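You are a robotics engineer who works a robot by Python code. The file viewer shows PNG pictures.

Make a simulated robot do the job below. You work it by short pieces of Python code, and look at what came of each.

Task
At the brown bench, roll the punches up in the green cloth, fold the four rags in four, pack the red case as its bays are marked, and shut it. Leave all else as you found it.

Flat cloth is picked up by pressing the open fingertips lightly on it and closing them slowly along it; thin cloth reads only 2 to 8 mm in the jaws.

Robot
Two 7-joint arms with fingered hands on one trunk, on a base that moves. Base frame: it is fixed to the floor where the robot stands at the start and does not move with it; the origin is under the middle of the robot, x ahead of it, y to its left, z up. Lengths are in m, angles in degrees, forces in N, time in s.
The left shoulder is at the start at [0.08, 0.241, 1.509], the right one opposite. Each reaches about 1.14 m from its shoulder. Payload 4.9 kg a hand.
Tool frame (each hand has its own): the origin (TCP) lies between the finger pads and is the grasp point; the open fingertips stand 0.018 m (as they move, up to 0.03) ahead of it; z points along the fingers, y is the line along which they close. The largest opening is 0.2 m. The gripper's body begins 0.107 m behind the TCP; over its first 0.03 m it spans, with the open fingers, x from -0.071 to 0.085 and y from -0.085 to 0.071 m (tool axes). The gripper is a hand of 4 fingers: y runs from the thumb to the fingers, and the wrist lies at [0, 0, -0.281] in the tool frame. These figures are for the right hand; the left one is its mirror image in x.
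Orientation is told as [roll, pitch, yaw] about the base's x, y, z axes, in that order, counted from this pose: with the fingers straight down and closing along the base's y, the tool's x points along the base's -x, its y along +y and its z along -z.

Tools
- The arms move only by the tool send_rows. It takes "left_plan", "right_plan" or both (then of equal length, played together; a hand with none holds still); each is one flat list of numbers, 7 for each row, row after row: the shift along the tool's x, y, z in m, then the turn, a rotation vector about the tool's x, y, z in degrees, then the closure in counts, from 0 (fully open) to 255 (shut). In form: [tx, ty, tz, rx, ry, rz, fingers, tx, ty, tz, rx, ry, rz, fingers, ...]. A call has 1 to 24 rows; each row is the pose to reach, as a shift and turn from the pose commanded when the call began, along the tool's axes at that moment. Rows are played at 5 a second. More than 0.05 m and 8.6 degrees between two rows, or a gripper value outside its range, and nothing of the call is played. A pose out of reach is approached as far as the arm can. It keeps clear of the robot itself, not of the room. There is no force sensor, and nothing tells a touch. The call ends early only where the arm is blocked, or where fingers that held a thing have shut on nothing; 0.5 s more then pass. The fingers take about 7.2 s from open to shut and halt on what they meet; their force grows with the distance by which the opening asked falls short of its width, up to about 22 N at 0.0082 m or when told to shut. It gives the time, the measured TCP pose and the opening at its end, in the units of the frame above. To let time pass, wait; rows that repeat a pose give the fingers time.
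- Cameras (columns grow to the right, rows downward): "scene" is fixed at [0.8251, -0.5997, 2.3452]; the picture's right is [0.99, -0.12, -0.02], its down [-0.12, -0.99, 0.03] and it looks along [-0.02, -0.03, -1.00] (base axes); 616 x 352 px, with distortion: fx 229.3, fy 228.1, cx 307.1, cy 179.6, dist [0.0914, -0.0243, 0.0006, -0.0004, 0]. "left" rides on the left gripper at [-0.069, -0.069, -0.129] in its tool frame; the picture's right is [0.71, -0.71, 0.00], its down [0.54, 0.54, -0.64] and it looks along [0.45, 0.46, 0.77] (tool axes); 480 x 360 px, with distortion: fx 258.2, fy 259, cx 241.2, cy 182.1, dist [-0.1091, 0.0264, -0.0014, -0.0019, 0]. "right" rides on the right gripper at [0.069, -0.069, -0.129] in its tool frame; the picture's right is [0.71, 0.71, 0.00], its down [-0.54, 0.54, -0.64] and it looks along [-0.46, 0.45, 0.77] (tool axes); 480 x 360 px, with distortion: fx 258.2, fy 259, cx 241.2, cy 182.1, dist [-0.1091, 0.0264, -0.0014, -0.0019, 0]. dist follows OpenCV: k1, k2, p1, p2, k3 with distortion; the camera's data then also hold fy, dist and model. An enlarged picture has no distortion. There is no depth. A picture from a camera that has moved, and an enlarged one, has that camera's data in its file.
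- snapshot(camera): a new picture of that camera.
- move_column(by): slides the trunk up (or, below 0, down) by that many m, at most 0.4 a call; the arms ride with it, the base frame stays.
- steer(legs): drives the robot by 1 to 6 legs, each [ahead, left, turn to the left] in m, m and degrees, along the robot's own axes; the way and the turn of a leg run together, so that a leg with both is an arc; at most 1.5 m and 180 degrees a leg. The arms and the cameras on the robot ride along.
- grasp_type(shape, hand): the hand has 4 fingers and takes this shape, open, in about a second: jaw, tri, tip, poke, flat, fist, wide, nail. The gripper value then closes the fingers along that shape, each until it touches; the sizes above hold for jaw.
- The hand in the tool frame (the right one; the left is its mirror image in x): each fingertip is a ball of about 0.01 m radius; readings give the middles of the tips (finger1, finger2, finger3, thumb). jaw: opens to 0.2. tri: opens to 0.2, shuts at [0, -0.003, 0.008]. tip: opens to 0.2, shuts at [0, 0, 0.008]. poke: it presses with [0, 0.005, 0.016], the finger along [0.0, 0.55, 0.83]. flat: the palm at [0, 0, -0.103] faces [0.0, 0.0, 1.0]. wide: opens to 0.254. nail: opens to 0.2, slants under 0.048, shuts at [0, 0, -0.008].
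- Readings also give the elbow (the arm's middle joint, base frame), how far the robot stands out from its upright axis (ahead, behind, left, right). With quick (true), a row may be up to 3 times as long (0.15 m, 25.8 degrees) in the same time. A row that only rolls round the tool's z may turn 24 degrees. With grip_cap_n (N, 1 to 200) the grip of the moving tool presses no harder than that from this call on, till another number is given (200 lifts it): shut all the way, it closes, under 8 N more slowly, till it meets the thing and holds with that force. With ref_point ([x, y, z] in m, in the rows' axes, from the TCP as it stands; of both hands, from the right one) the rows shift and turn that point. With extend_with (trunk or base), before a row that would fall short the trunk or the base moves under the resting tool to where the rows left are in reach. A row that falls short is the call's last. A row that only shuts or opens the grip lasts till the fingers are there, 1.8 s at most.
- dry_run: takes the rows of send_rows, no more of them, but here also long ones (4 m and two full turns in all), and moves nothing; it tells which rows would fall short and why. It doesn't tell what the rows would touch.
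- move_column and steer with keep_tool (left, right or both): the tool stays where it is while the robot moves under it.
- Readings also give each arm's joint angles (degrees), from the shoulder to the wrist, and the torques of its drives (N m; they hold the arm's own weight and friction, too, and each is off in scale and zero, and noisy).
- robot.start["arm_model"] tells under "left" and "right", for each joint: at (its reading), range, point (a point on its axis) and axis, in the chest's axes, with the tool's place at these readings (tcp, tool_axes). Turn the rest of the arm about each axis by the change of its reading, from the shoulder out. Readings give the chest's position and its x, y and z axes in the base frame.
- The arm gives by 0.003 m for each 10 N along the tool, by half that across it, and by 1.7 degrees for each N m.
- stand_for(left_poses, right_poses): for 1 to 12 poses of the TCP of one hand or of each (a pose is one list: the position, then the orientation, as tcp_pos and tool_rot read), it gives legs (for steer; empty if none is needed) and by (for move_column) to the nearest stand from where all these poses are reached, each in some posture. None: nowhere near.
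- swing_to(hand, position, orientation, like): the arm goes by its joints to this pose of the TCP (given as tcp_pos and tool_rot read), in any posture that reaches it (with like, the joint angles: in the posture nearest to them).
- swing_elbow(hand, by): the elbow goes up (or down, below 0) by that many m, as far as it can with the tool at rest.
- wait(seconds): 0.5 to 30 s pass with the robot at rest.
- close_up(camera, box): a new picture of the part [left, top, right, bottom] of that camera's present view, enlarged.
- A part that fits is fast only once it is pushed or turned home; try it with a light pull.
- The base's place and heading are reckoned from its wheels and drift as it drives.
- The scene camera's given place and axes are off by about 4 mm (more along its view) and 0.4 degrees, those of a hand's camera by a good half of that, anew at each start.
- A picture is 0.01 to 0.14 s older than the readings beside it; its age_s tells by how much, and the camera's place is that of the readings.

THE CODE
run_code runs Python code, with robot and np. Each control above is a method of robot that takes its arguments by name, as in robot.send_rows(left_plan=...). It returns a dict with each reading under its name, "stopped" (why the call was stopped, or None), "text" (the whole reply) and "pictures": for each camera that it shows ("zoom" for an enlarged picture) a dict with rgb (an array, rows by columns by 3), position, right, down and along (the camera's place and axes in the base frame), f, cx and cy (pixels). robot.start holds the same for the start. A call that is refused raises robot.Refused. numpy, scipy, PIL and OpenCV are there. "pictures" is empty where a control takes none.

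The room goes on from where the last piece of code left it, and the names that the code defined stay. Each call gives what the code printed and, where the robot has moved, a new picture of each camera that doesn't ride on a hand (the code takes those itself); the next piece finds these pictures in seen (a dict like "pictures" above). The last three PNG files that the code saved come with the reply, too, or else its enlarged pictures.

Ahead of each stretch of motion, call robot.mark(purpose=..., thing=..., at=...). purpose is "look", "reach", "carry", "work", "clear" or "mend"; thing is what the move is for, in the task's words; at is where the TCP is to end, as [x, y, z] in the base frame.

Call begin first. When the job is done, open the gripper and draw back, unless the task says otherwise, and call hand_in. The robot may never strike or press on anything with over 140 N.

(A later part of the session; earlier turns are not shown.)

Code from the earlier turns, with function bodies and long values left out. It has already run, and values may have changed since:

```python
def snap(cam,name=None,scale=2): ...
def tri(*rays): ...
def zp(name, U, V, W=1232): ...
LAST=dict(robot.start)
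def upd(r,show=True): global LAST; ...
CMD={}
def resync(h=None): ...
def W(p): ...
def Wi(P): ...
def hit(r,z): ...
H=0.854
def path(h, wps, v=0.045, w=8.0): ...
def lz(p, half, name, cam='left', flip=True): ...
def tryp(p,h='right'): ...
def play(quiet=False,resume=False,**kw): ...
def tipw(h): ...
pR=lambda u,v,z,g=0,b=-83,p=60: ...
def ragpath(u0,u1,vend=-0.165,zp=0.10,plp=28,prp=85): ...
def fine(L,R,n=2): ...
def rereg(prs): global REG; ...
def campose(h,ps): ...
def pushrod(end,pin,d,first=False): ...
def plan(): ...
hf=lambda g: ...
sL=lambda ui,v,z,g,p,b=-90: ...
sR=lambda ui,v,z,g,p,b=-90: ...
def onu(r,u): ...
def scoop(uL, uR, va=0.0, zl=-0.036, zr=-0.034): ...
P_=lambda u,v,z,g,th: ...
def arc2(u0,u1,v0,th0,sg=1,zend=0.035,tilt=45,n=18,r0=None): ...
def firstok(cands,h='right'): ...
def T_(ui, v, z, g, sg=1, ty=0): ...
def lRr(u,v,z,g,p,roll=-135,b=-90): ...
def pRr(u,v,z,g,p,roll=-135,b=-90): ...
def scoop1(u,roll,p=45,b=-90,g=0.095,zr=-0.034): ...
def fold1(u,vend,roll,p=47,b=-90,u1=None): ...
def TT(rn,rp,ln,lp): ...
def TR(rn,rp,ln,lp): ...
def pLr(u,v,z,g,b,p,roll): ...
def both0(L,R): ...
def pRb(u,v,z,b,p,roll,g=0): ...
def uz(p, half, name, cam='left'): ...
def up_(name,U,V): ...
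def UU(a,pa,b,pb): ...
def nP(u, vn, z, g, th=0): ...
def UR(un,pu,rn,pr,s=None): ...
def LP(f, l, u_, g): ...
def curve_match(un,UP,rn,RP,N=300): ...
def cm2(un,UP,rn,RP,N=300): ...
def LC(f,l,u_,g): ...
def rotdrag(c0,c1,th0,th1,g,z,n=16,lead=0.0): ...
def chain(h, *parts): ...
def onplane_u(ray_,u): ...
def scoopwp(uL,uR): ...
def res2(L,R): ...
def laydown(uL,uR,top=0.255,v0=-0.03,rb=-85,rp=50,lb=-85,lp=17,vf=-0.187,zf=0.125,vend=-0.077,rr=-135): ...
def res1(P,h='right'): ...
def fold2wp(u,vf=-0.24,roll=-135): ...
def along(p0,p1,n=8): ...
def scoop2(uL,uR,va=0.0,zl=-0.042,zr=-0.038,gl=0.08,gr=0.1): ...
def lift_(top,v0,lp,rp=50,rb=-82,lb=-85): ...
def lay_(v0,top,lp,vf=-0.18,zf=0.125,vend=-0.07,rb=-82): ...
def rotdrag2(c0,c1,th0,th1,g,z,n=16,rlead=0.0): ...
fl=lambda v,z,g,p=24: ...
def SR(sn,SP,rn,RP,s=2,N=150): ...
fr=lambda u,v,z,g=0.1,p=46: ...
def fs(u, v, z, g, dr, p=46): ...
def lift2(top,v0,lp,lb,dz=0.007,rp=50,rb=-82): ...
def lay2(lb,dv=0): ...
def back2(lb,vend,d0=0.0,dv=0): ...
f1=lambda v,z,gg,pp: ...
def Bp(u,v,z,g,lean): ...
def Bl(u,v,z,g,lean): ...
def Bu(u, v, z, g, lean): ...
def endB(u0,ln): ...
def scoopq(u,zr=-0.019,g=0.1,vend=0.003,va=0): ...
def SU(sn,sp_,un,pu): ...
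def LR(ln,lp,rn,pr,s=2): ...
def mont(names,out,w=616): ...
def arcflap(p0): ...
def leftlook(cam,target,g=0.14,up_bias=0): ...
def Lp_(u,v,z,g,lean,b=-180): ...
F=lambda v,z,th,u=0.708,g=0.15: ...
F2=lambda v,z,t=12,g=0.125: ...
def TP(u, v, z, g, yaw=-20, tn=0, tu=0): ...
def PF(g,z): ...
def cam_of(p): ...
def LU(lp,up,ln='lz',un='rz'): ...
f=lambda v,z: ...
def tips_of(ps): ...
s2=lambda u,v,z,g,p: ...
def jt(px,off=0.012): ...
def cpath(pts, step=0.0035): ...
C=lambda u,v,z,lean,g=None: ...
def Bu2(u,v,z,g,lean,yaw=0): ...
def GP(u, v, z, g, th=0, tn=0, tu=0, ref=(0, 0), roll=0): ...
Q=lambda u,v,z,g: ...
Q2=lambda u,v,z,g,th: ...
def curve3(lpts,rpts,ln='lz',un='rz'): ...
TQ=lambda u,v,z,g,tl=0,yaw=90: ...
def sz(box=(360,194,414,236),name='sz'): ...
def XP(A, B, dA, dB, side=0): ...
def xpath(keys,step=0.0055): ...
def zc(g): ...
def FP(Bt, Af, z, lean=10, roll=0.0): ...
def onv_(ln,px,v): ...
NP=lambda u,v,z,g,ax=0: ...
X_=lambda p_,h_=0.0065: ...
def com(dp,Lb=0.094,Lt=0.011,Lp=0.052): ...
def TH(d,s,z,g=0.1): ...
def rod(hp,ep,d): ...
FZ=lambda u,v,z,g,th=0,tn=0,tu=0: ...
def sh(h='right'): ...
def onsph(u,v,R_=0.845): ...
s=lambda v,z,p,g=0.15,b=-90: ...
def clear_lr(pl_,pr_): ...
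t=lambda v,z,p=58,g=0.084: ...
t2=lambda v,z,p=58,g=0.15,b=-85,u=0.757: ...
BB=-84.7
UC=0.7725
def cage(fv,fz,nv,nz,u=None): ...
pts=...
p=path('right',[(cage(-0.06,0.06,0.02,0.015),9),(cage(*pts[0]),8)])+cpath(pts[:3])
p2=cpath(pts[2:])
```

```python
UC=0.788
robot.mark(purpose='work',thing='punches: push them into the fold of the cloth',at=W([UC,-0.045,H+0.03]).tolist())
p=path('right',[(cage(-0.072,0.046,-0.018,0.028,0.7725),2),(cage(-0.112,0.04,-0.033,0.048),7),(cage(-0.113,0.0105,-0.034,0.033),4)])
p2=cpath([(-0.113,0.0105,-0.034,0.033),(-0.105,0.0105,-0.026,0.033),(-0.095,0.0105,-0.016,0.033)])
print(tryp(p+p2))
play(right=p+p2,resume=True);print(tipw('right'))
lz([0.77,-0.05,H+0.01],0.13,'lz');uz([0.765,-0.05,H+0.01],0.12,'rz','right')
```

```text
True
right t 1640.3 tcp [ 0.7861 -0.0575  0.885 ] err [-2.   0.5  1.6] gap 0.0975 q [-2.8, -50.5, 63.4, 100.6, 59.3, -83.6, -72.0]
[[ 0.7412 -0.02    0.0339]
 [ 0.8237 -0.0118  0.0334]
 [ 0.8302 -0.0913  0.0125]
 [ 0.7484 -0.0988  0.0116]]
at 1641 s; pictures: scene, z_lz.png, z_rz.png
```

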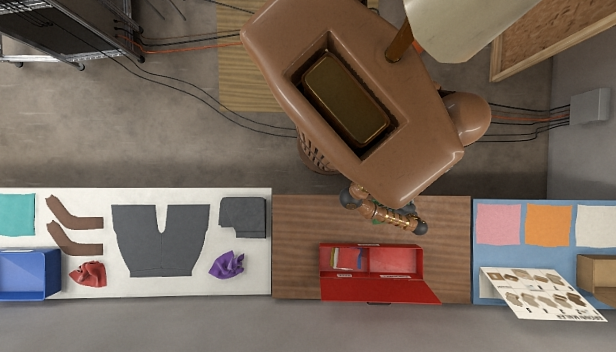

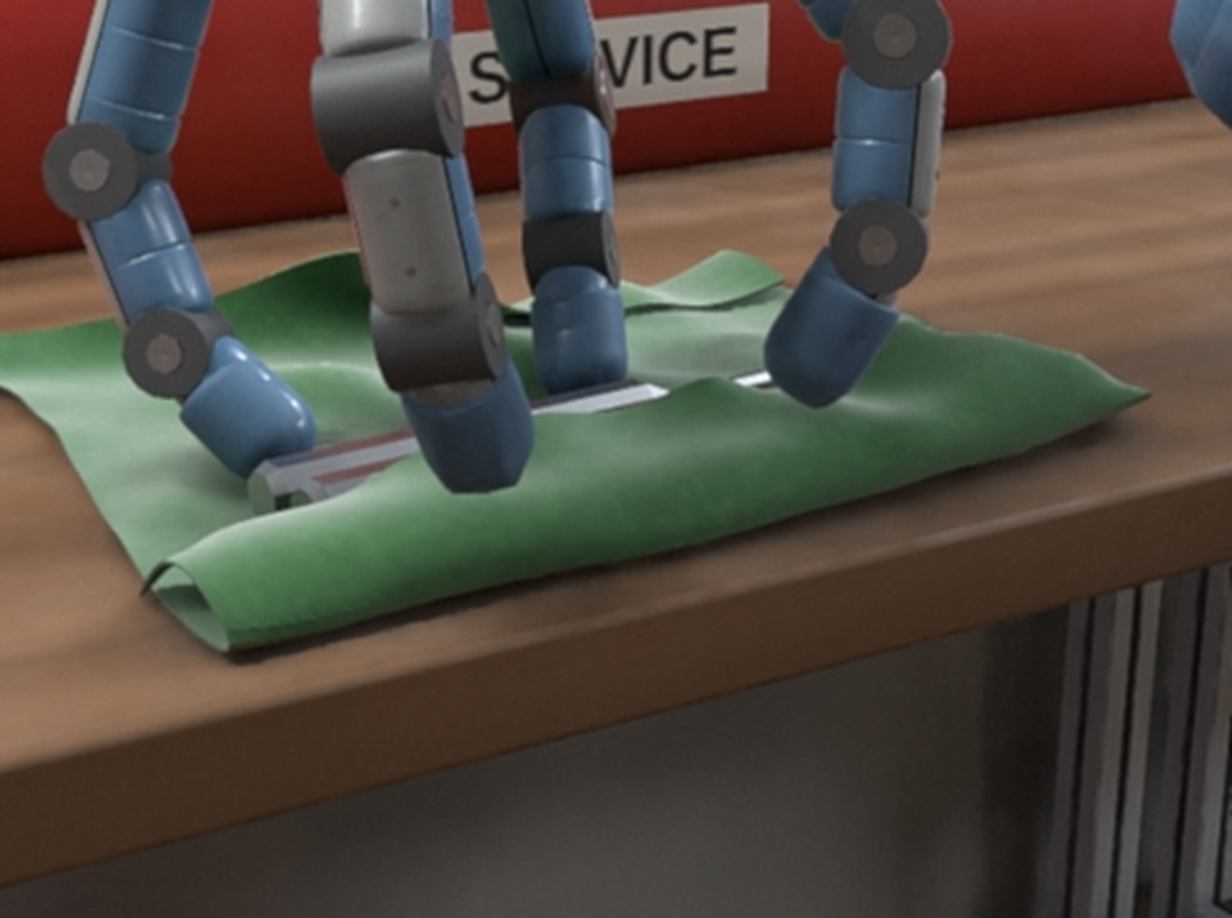

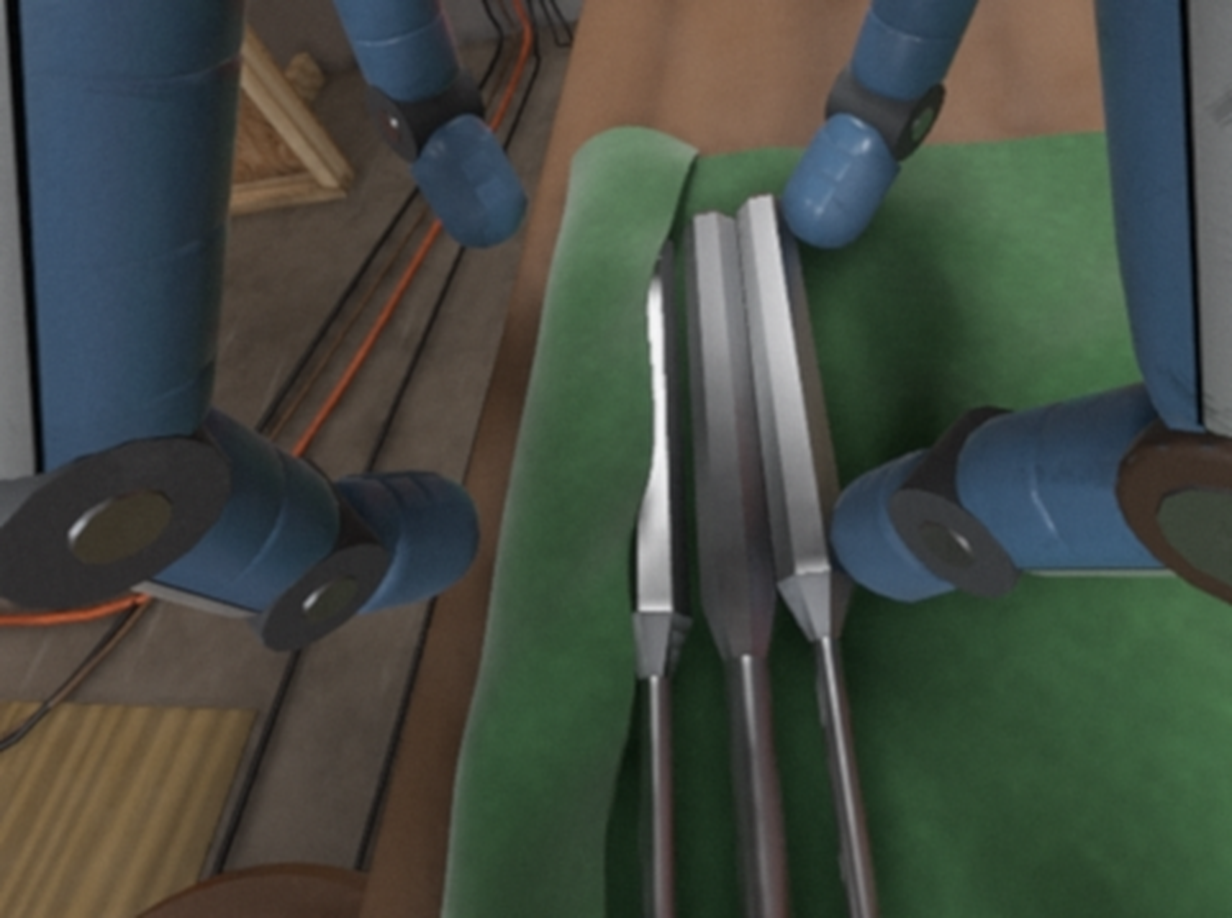

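```python
for nm,ps,h in [('B',[(660,270),(660,615),(655,680),(660,900)],0.006),('mid',[(714,228),(738,600),(746,660),(768,900)],0.006),('far',[(765,215),(814,590),(822,640),(864,900)],0.008),('hem',[(697,150),(655,265),(650,440),(636,550),(630,740),(606,900)],0.014),('fold',[(572,160),(520,420),(478,680),(443,900)],0.005)]:
    print(nm,[X_(p_,h).round(4).tolist() for p_ in ps])
LU((262,487),(762,222));LU((305,497),(712,235));LU((142,595),(697,150))
for p_,h_ in [((228,652),0),((450,597),0),((650,552),0),((900,480),0),((1148,397),0.004)]:print(p_,(Wi(hit(zp('lz',*p_),H+h_))-[0,0,H]).round(4))
snap('right','r')
```

```text
B [[0.8252, -0.0526], [0.7382, -0.0593], [0.7268, -0.0592], [0.6954, -0.0626]]
mid [[0.8377, -0.0664], [0.741, -0.0741], [0.7305, -0.0757], [0.6967, -0.0793]]
far [[0.838, -0.0802], [0.742, -0.0883], [0.7334, -0.0893], [0.6977, -0.0934]]
hem [[0.8605, -0.0626], [0.8198, -0.0538], [0.7711, -0.0567], [0.7477, -0.056], [0.7157, -0.058], [0.6945, -0.0565]]
fold [[0.8758, -0.0201], [0.7837, -0.021], [0.7263, -0.0236], [0.6926, -0.0253]]
(262, 487) (762, 222) [ 0.8382 -0.0792  0.0059] 0.0004
(305, 497) (712, 235) [ 0.8343 -0.0663  0.0072] 0.0002
(142, 595) (697, 150) [ 0.8758 -0.0576 -0.0011] 0.0021
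(228, 652) [ 0.8727 -0.0179  0.    ]
(450, 597) [ 0.8256 -0.0199  0.    ]
(650, 552) [ 0.7798 -0.0198  0.    ]
(900, 480) [ 0.71   -0.0275  0.    ]
(1148, 397) [ 0.631  -0.0341  0.004 ]
at 1641 s; pictures: s_r.png
```

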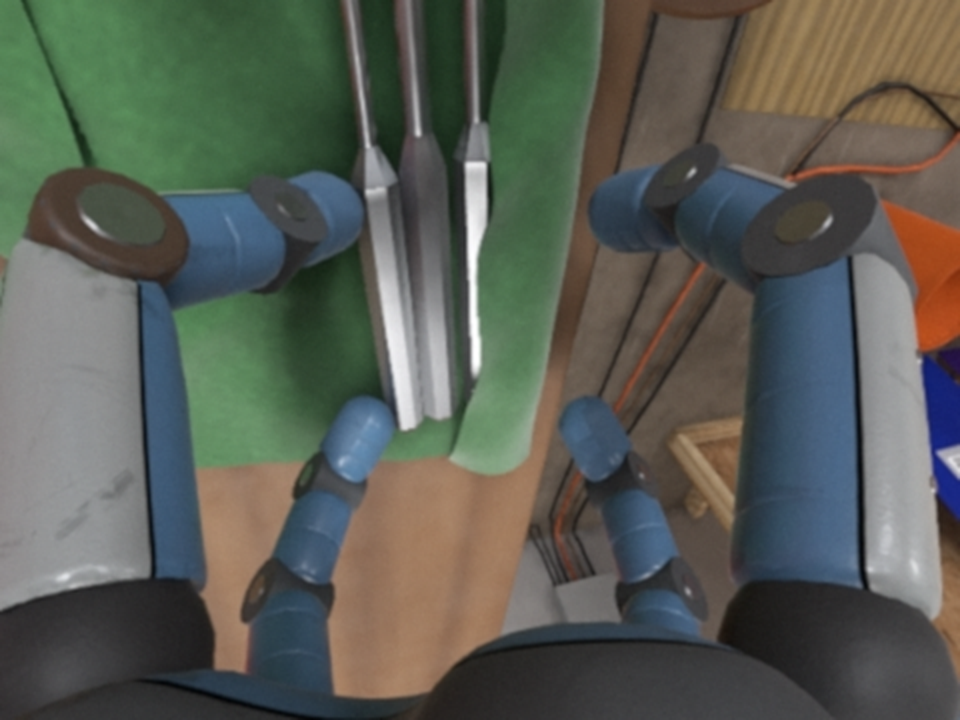

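```python
robot.mark(purpose='reach',thing='green cloth: far hem',at=W([0.77,-0.185,H+0.025]).tolist())
p=firstok([[(cage(-0.102,0.014,-0.023,0.036),1),(cage(-0.115,0.04,-0.034,0.05),1),(GP(0.775,-0.15,0.075,0.105,25,0),4)]])
play(right=p,resume=True)
uz([0.765,-0.18,H+0.012],0.09,'rz','right');lz([0.765,-0.17,H+0.01],0.11,'lz');snap('right','r')
```

```text
cand 0 7
right t 1642.5 tcp [ 0.7729 -0.1495  0.9388] err [-2.   0.7  1.8] gap 0.1044 q [0.6, -52.6, 68.1, 107.0, 47.7, -83.7, -91.3]
at 1643 s; pictures: scene, z_rz.png, z_lz.png, s_r.png
```

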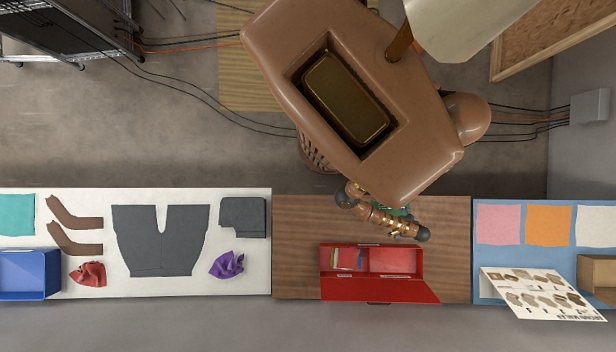

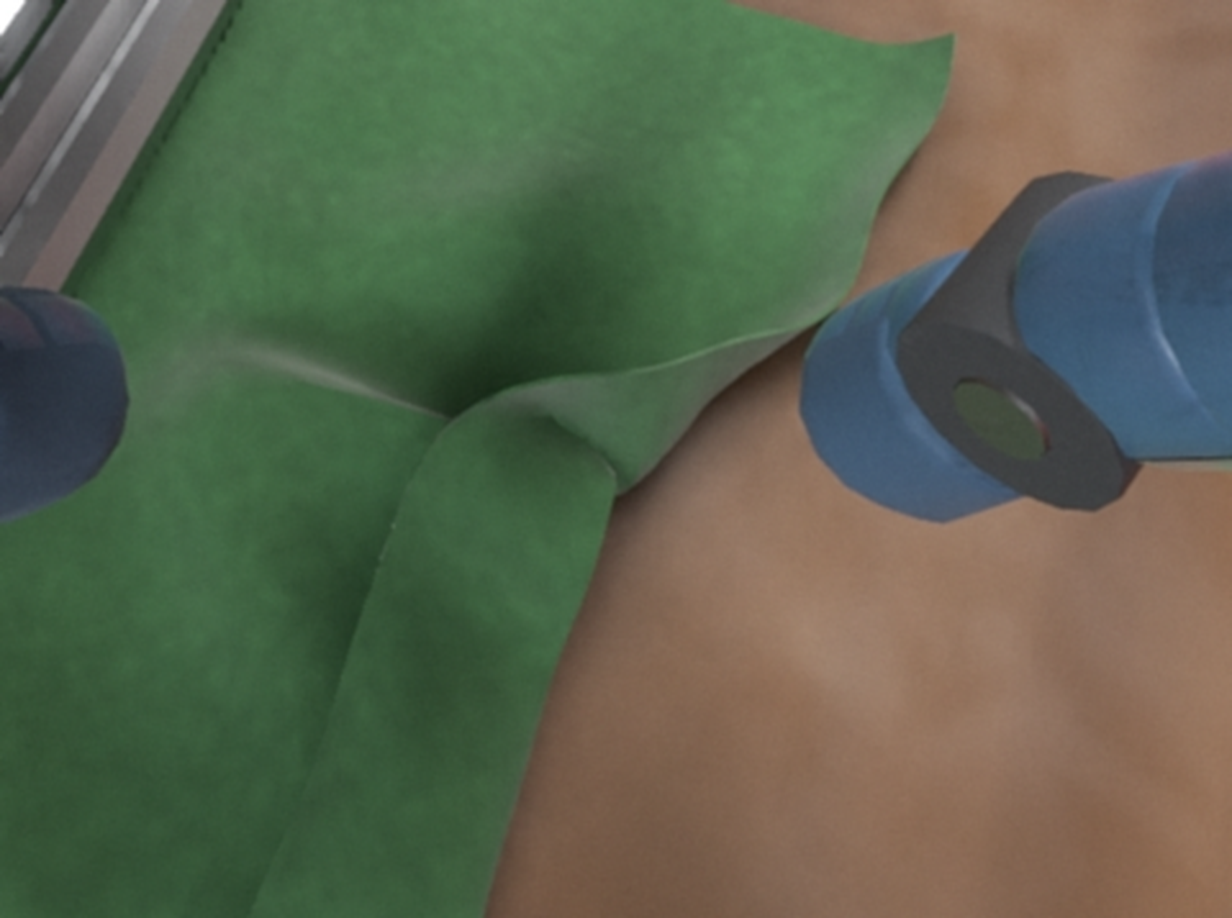

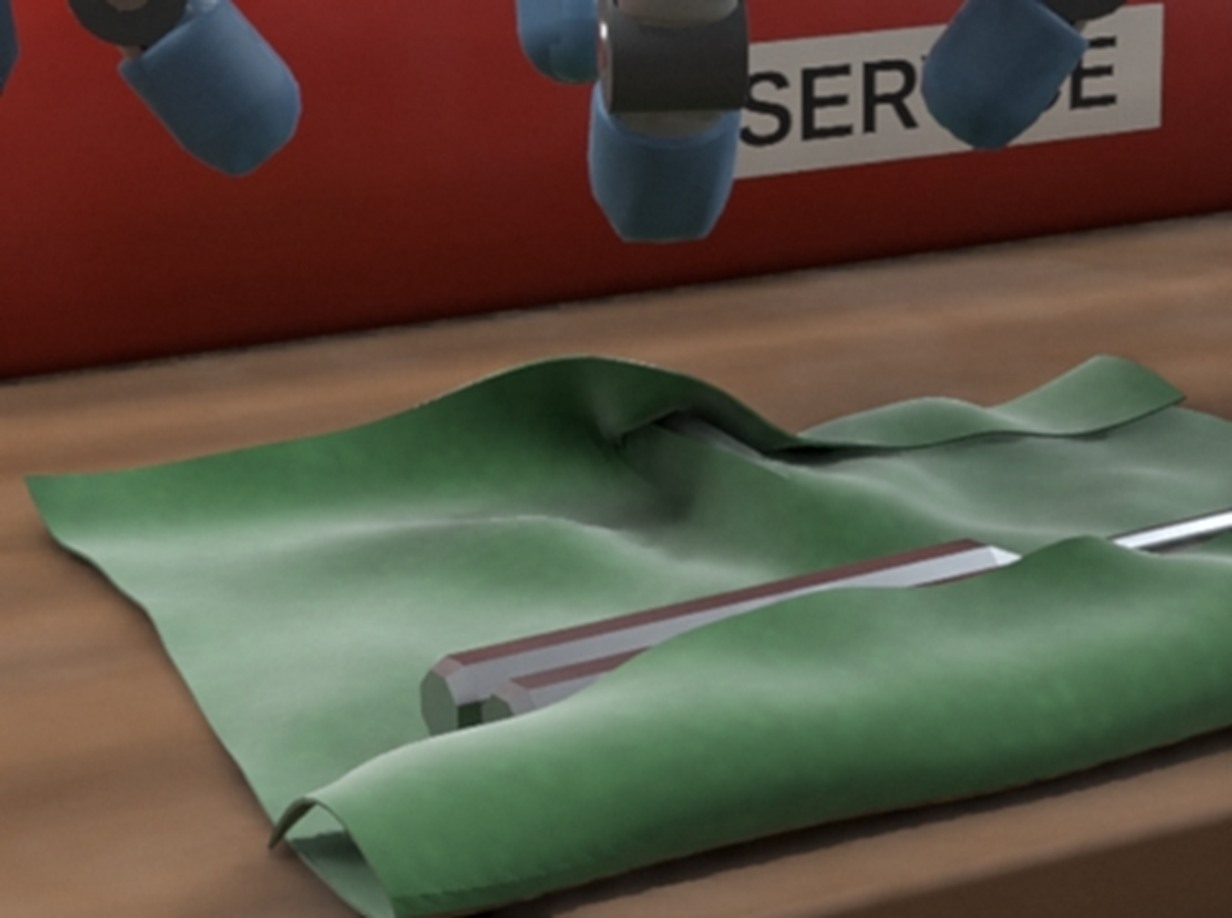

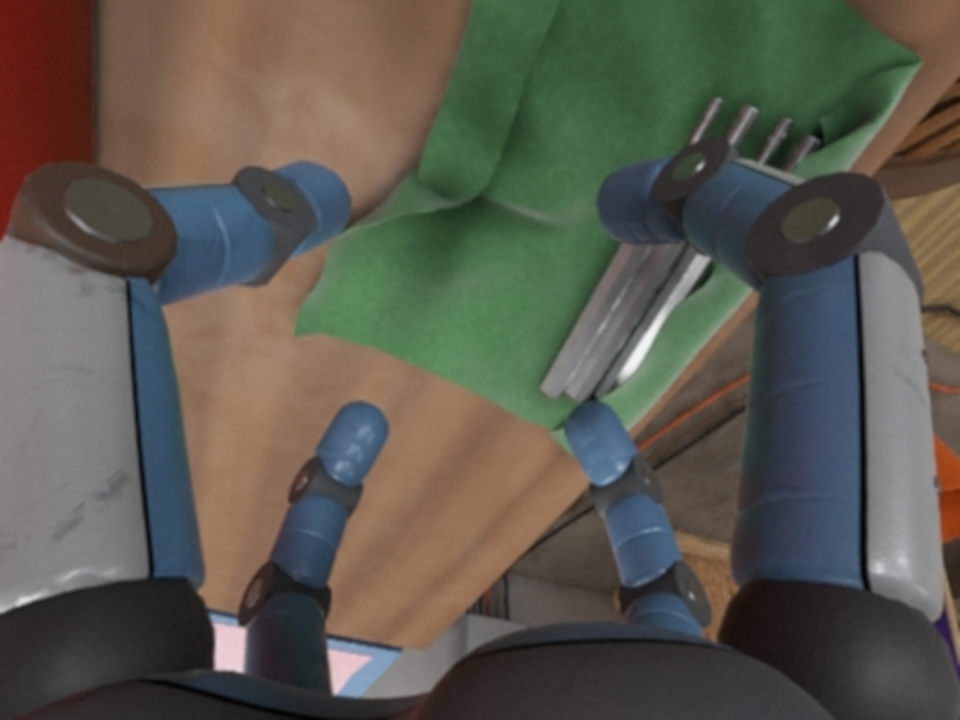

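```python
def dens(P,n=20):
    P=np.array(P,float);return np.concatenate([np.linspace(a,b,n,endpoint=False) for a,b in zip(P[:-1],P[1:])]+[P[-1:]])
def curve3(LP,RP,ln='lz',un='rz'):
    D=dens(LP);out=[]
    for rp in RP:
        res=[tri(zp(ln,*lp),up_(un,*rp)) for lp in D];e=np.array([r[1][0] for r in res]);i=e.argmin()
        X=Wi(res[i][0])-[0,0,H];out.append(X);print(rp,D[i].round(),X.round(4),round(e[i],4))
    return np.array(out)
LPs=[(25,477),(150,464),(300,436),(400,408),(480,378),(540,361),(590,356),(650,363),(700,382),(750,412),(800,440),(850,448),(950,438),(1080,433),(1185,398)]
RPs=[(953,34),(945,100),(885,195),(860,280),(820,320),(740,340),(660,365),(560,378),(500,390),(445,425),(408,490),(378,570),(335,700),(290,830),(252,915)]
hem=curve3(LPs,RPs)
for p_ in [(620,495),(700,415),(585,600),(540,730),(490,900)]:print(p_,X_(p_,0.002).round(4))
```

```text
(953, 34) [ 25. 477.] [ 0.8605 -0.212   0.0097] 0.0016
(945, 100) [ 75. 472.] [ 0.8493 -0.2147  0.0072] 0.0001
(885, 195) [218. 451.] [ 0.8245 -0.2093  0.0086] 0.0001
(860, 280) [310. 433.] [ 0.8067 -0.2093  0.0094] 0.0001
(820, 320) [375. 415.] [ 0.7956 -0.205   0.0123] 0.0001
(740, 340) [456. 387.] [ 0.784  -0.1945  0.0184] 0.0
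(660, 365) [534. 363.] [ 0.7727 -0.1851  0.0236] 0.0
(560, 378) [608. 358.] [ 0.7639 -0.173   0.026 ] 0.0
(500, 390) [650. 363.] [ 0.7589 -0.166   0.026 ] 0.0001
(445, 425) [700. 382.] [ 0.752  -0.1605  0.0229] 0.0001
(408, 490) [748. 410.] [ 0.7435 -0.1587  0.0168] 0.0001
(378, 570) [795. 437.] [ 0.7338 -0.1586  0.0104] 0.0
(335, 700) [870. 446.] [ 0.7174 -0.16    0.006 ] 0.0002
(290, 830) [935. 440.] [ 0.702  -0.1617  0.0045] 0.0001
(252, 915) [982. 437.] [ 0.6918 -0.1615  0.0036] 0.0001
(620, 495) [ 0.7609 -0.1856]
(700, 415) [ 0.7777 -0.1927]
(585, 600) [ 0.7447 -0.1861]
(540, 730) [ 0.7266 -0.1865]
(490, 900) [ 0.7061 -0.188 ]
at 1643 s; pictures: none, as the robot has not moved
```

```python
upd(robot.grasp_type(shape='tip',hand='right'));resync();print(LAST['right_finger_gap'])
PX,PY=0.7775,-0.1865
p=firstok([[(TP(PX,PY+0.004,0.045,0.07,58,0,5),23),(TP(PX,PY,0.0115,0.042,58,0,5),6)]])
play(right=p,resume=True);print(tipw('right'))
uz([0.772,-0.185,H+0.012],0.08,'rz','right');lz([0.77,-0.18,H+0.01],0.09,'lz')
```

```text
0.192
cand 0 29
right t 1650.2 tcp [ 0.7779 -0.1862  0.8735] err [ 0.  -0.3  0. ] gap 0.0444 q [-3.2, -47.0, 69.1, 96.0, 39.0, -79.3, -82.8]
[[ 0.6567 -0.1096  0.0302]
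 [ 0.7912 -0.1657  0.0126]
 [ 0.8984 -0.2604  0.0287]
 [ 0.7629 -0.211   0.0159]]
at 1650 s; pictures: scene, z_rz.png, z_lz.png
```

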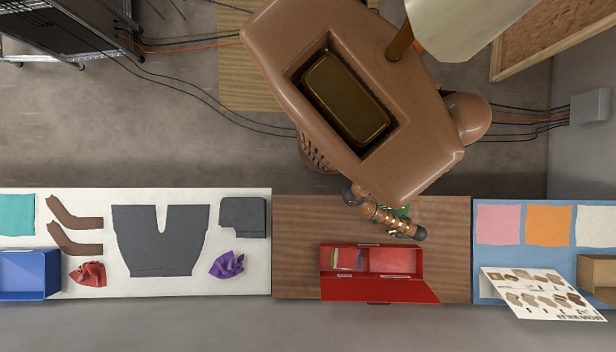

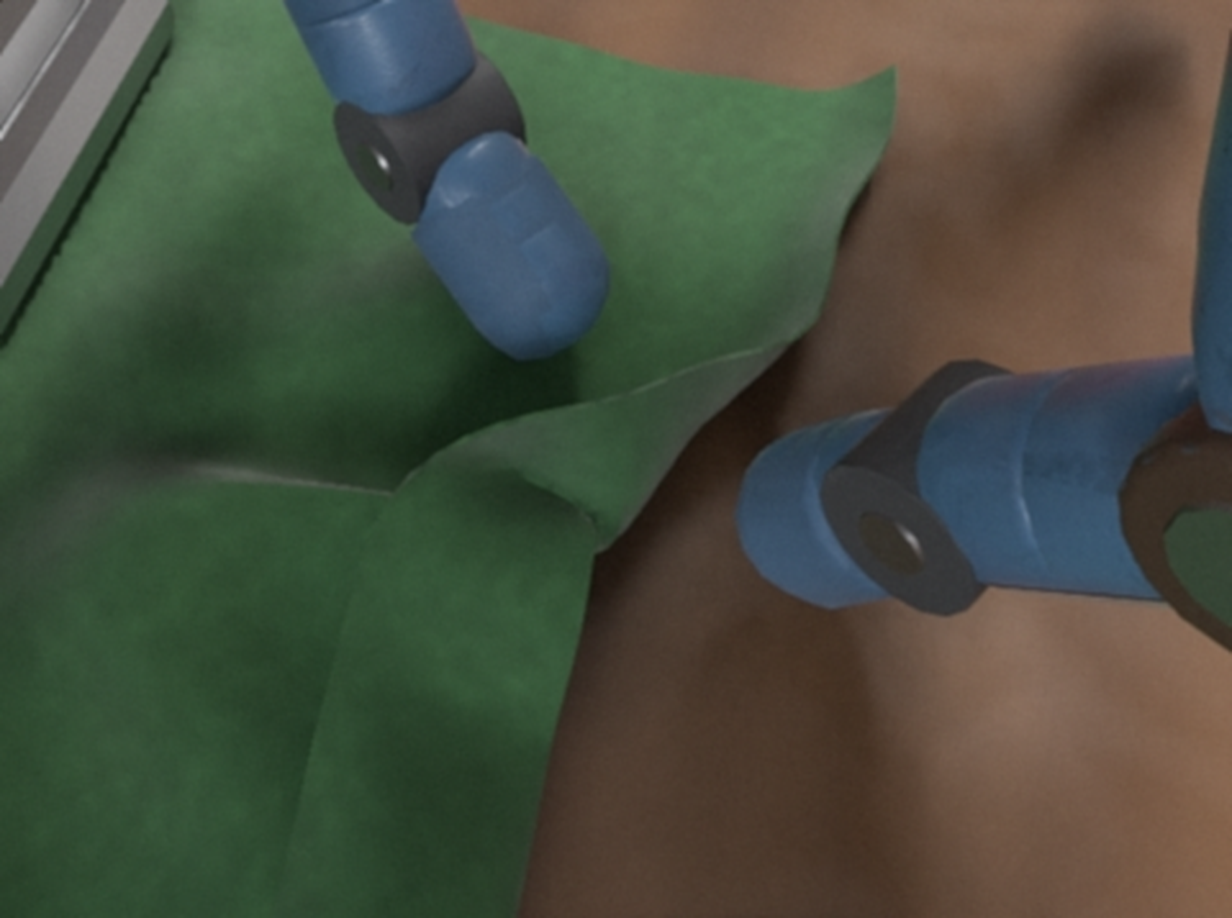

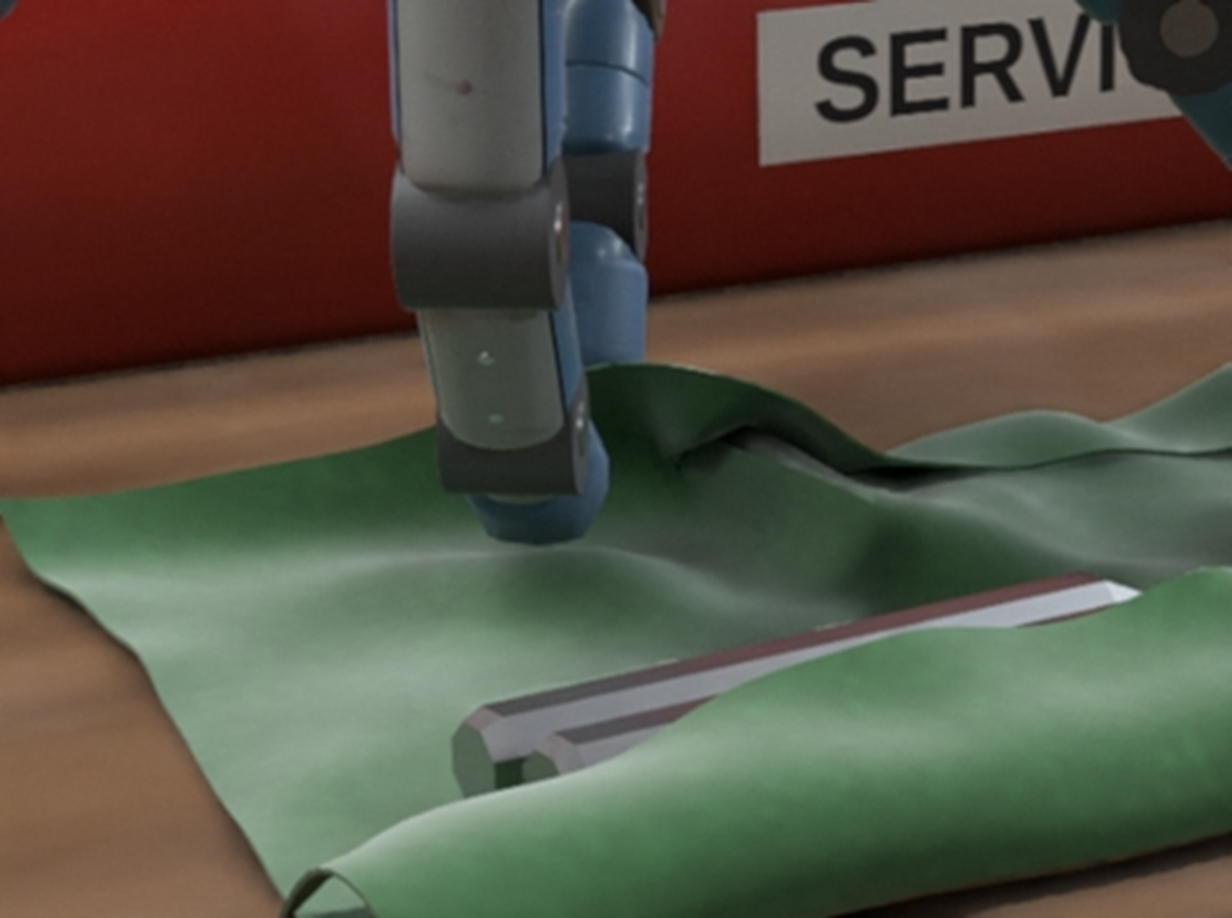

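```python
PX,PY=0.7755,-0.186
play(right=[TP(PX,PY,0.0092,0.036,58,0,3)],quiet=True,resume=True)
play(right=[TP(PX,PY,0.0092,0.0,58,0,3)],grip_cap_n=20,resume=True);print(tipw('right'))
robot.mark(purpose='work',thing='green cloth: far flap over the punches',at=W([0.765,0.015,H+0.04]).tolist())
p=firstok([[(TP(0.773,-0.182,0.022,0.0,60,0,5),2),(TP(0.768,-0.168,0.052,0.0,70,0,8),3)]])
play(right=p,resume=True)
uz([0.765,-0.16,H+0.03],0.12,'rz','right');lz([0.76,-0.13,H+0.03],0.15,'lz')
```

```text
right t 1652.6 tcp [ 0.7759 -0.1864  0.8736] err [ 0.1 -0.8  2.4] gap 0.0 q [-2.9, -47.1, 69.7, 95.2, 41.1, -78.9, -84.5]
[[ 0.6557 -0.1105  0.0282]
 [ 0.7796 -0.1807  0.0072]
 [ 0.9005 -0.2624  0.0337]
 [ 0.7707 -0.1954  0.0085]]
cand 0 5
right t 1654.2 tcp [ 0.7691 -0.1673  0.914 ] err [ 0.6 -0.4  0.1] gap 0.0 q [-0.3, -52.3, 64.2, 105.8, 38.0, -80.4, -87.6]
at 1654 s; pictures: scene, z_rz.png, z_lz.png
```

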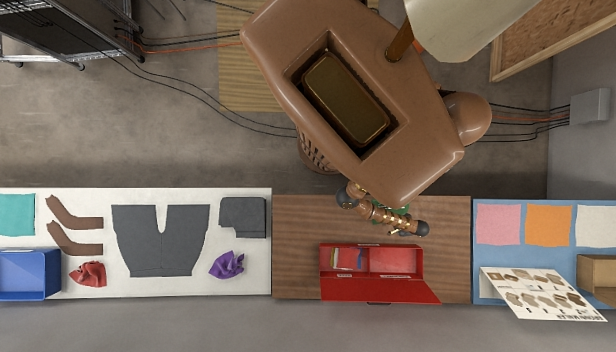

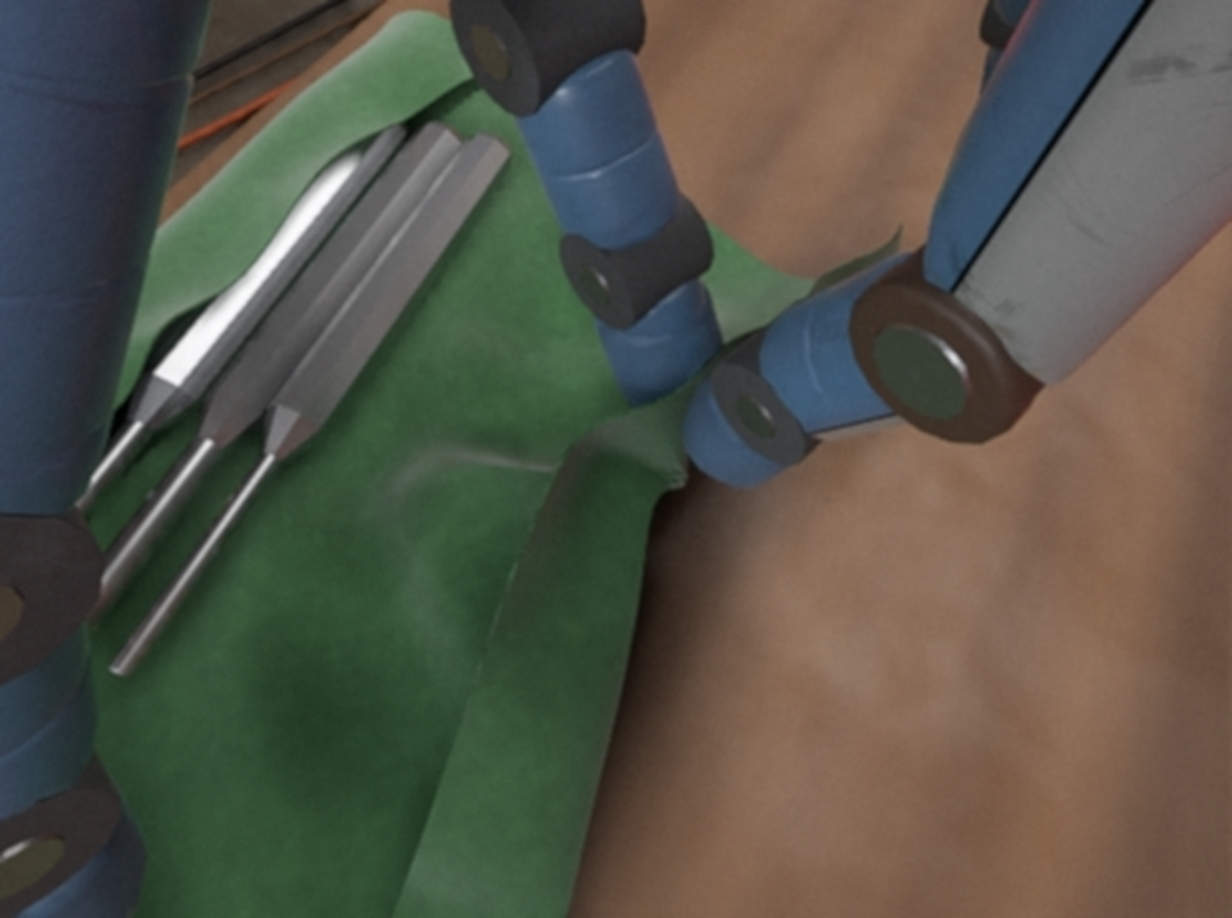

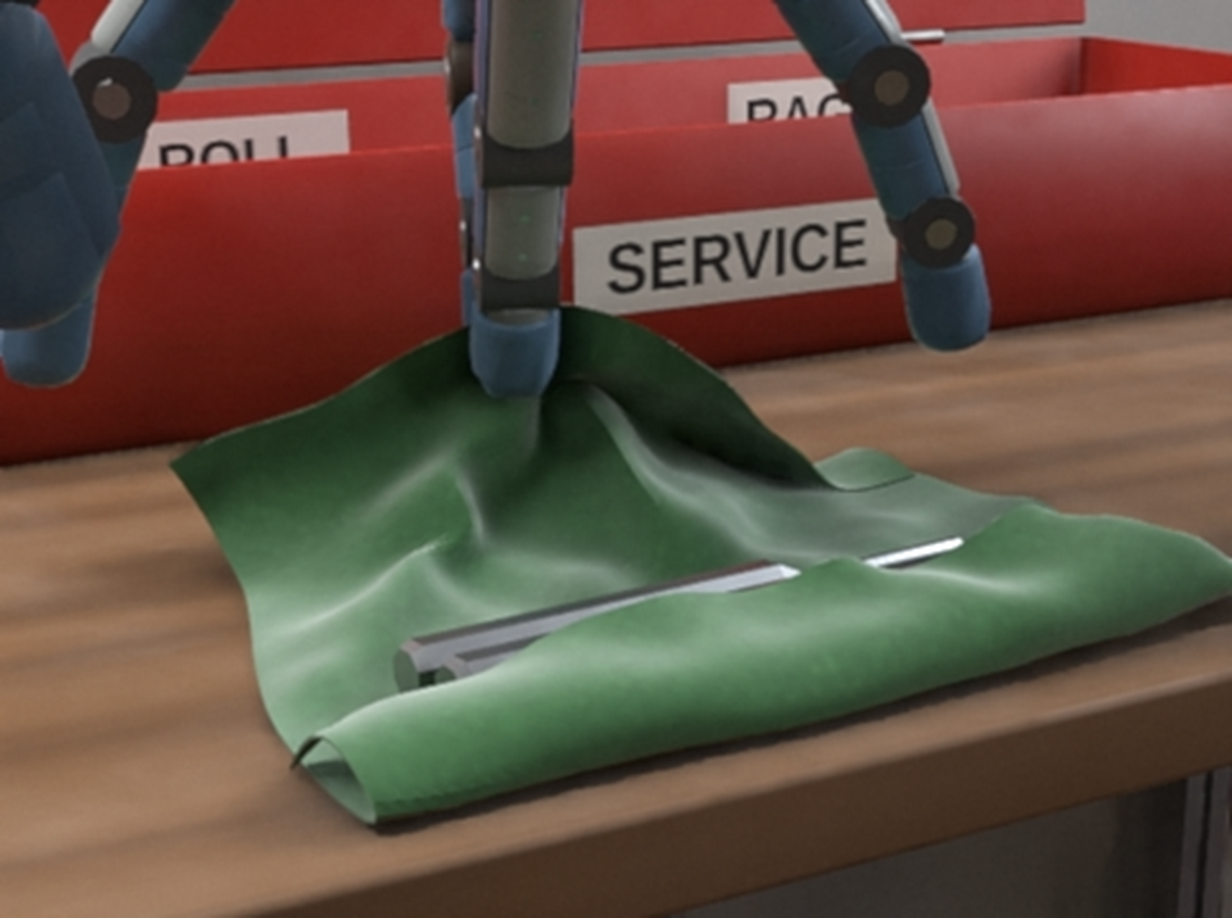

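```python
p=firstok([[(TP(0.767,-0.145,0.08,0.0,78,0,10),3),(TP(0.765,-0.11,0.099,0.0,86,0,14),3),(TP(0.762,-0.07,0.102,0.0,92,0,24),3)]])
play(right=p,resume=True)
uz([0.755,-0.09,H+0.04],0.15,'rz','right');lz([0.76,-0.09,H+0.04],0.15,'lz');snap('right','r')
```

```text
cand 0 9
right t 1656.7 tcp [ 0.7621 -0.0664  0.963 ] err [ 0.3  0.3 -0.3] gap 0.0 q [12.4, -54.6, 43.5, 128.9, 10.1, -82.7, -92.0]
at 1657 s; pictures: scene, z_rz.png, z_lz.png, s_r.png
```

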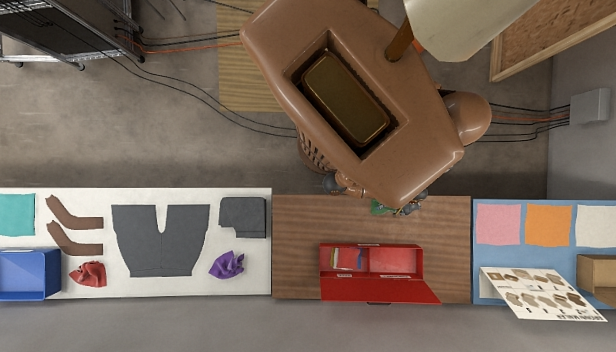

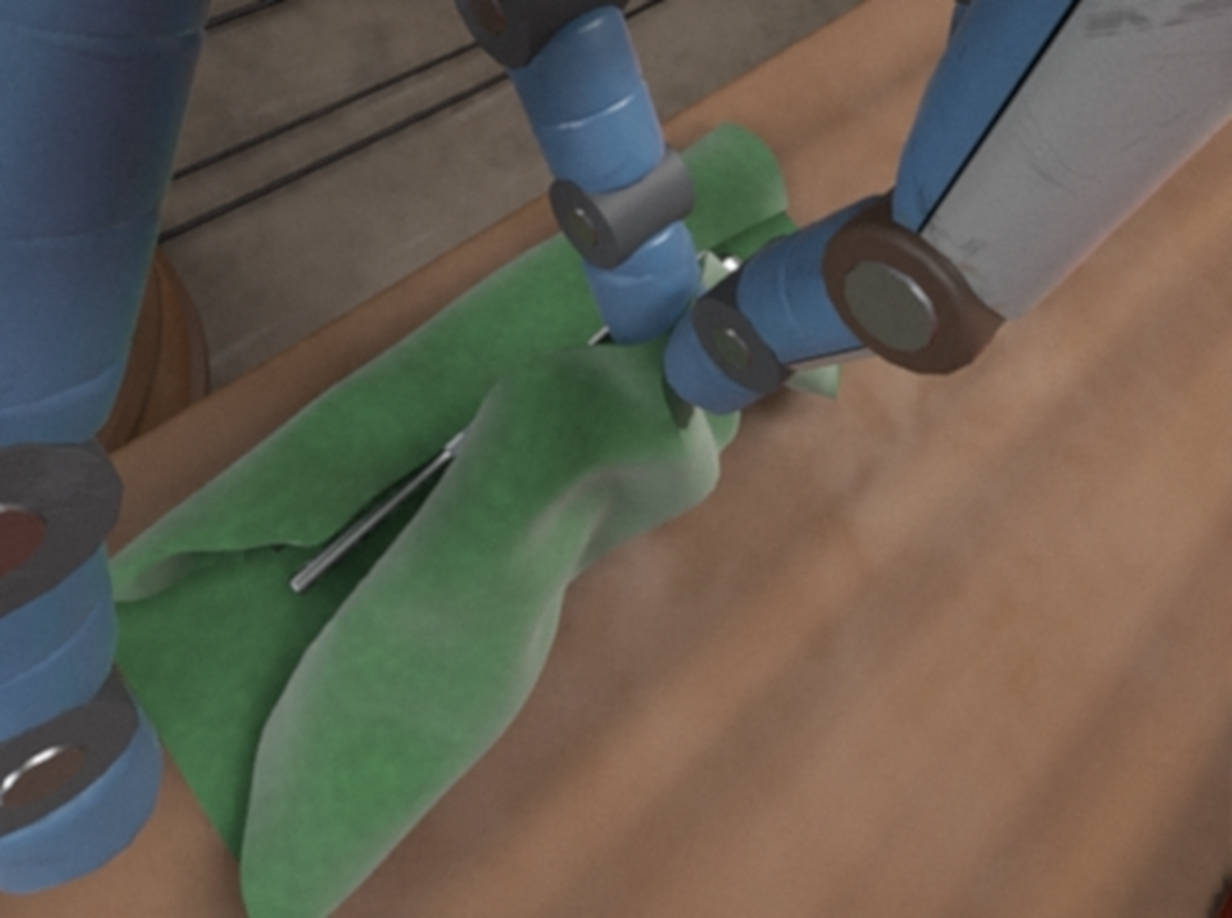

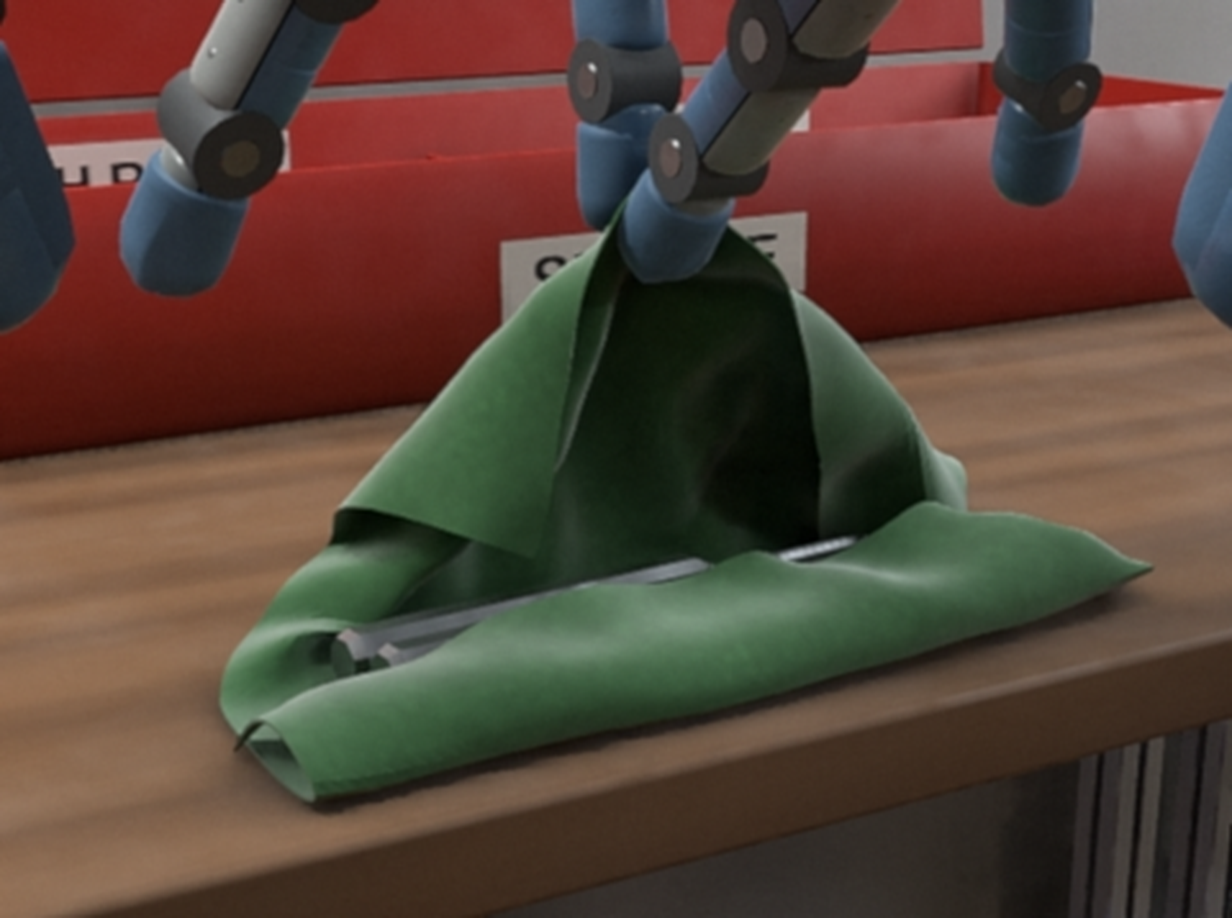

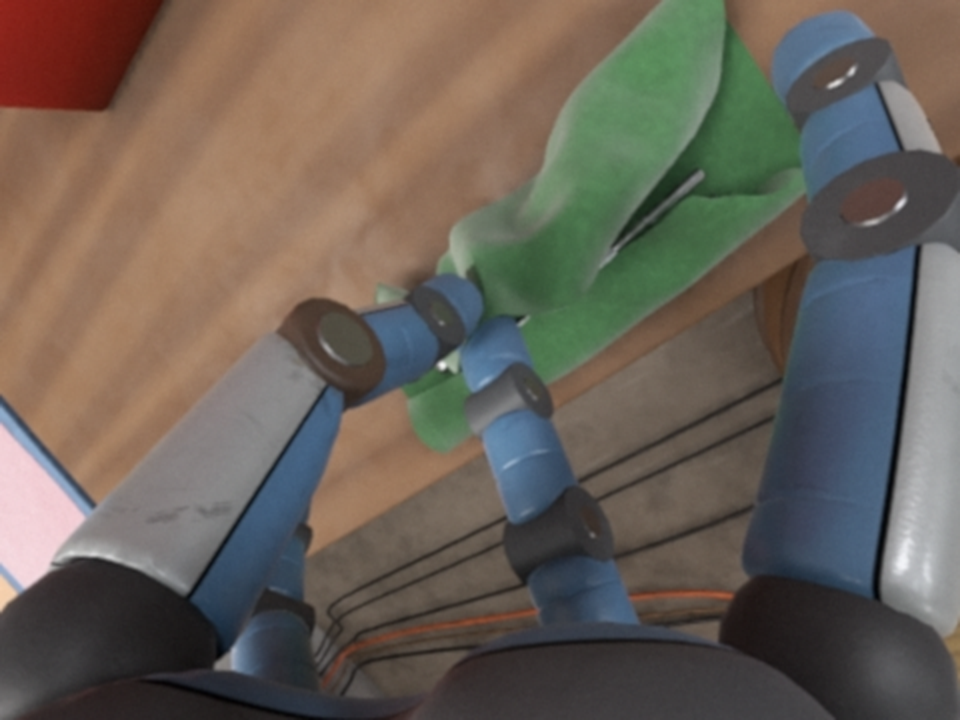

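```python
robot.mark(purpose='mend',thing='green cloth: open the far flap out again',at=W([0.772,-0.19,H+0.03]).tolist())
p=firstok([[(TP(0.765,-0.11,0.099,0.0,90,0,6),3),(TP(0.768,-0.15,0.08,0.0,90,0,-12),3),(TP(0.770,-0.178,0.05,0.0,90,0,-25),3)],[(TP(0.765,-0.11,0.099,0.0,90,0,6),3),(TP(0.768,-0.15,0.08,0.0,90,0,-8),3),(TP(0.770,-0.178,0.05,0.0,90,0,-14),3)]])
play(right=p,resume=True)
uz([0.755,-0.14,H+0.02],0.15,'rz','right');lz([0.76,-0.12,H+0.03],0.15,'lz');snap('right','r')
```

```text
cand 0 9
right t 1659.5 tcp [ 0.7698 -0.1818  0.9117] err [-0.3 -0.4  0.4] gap 0.0 q [-15.1, -50.5, 83.7, 76.0, 71.1, -92.7, -132.0]
at 1659 s; pictures: scene, z_rz.png, z_lz.png, s_r.png
```

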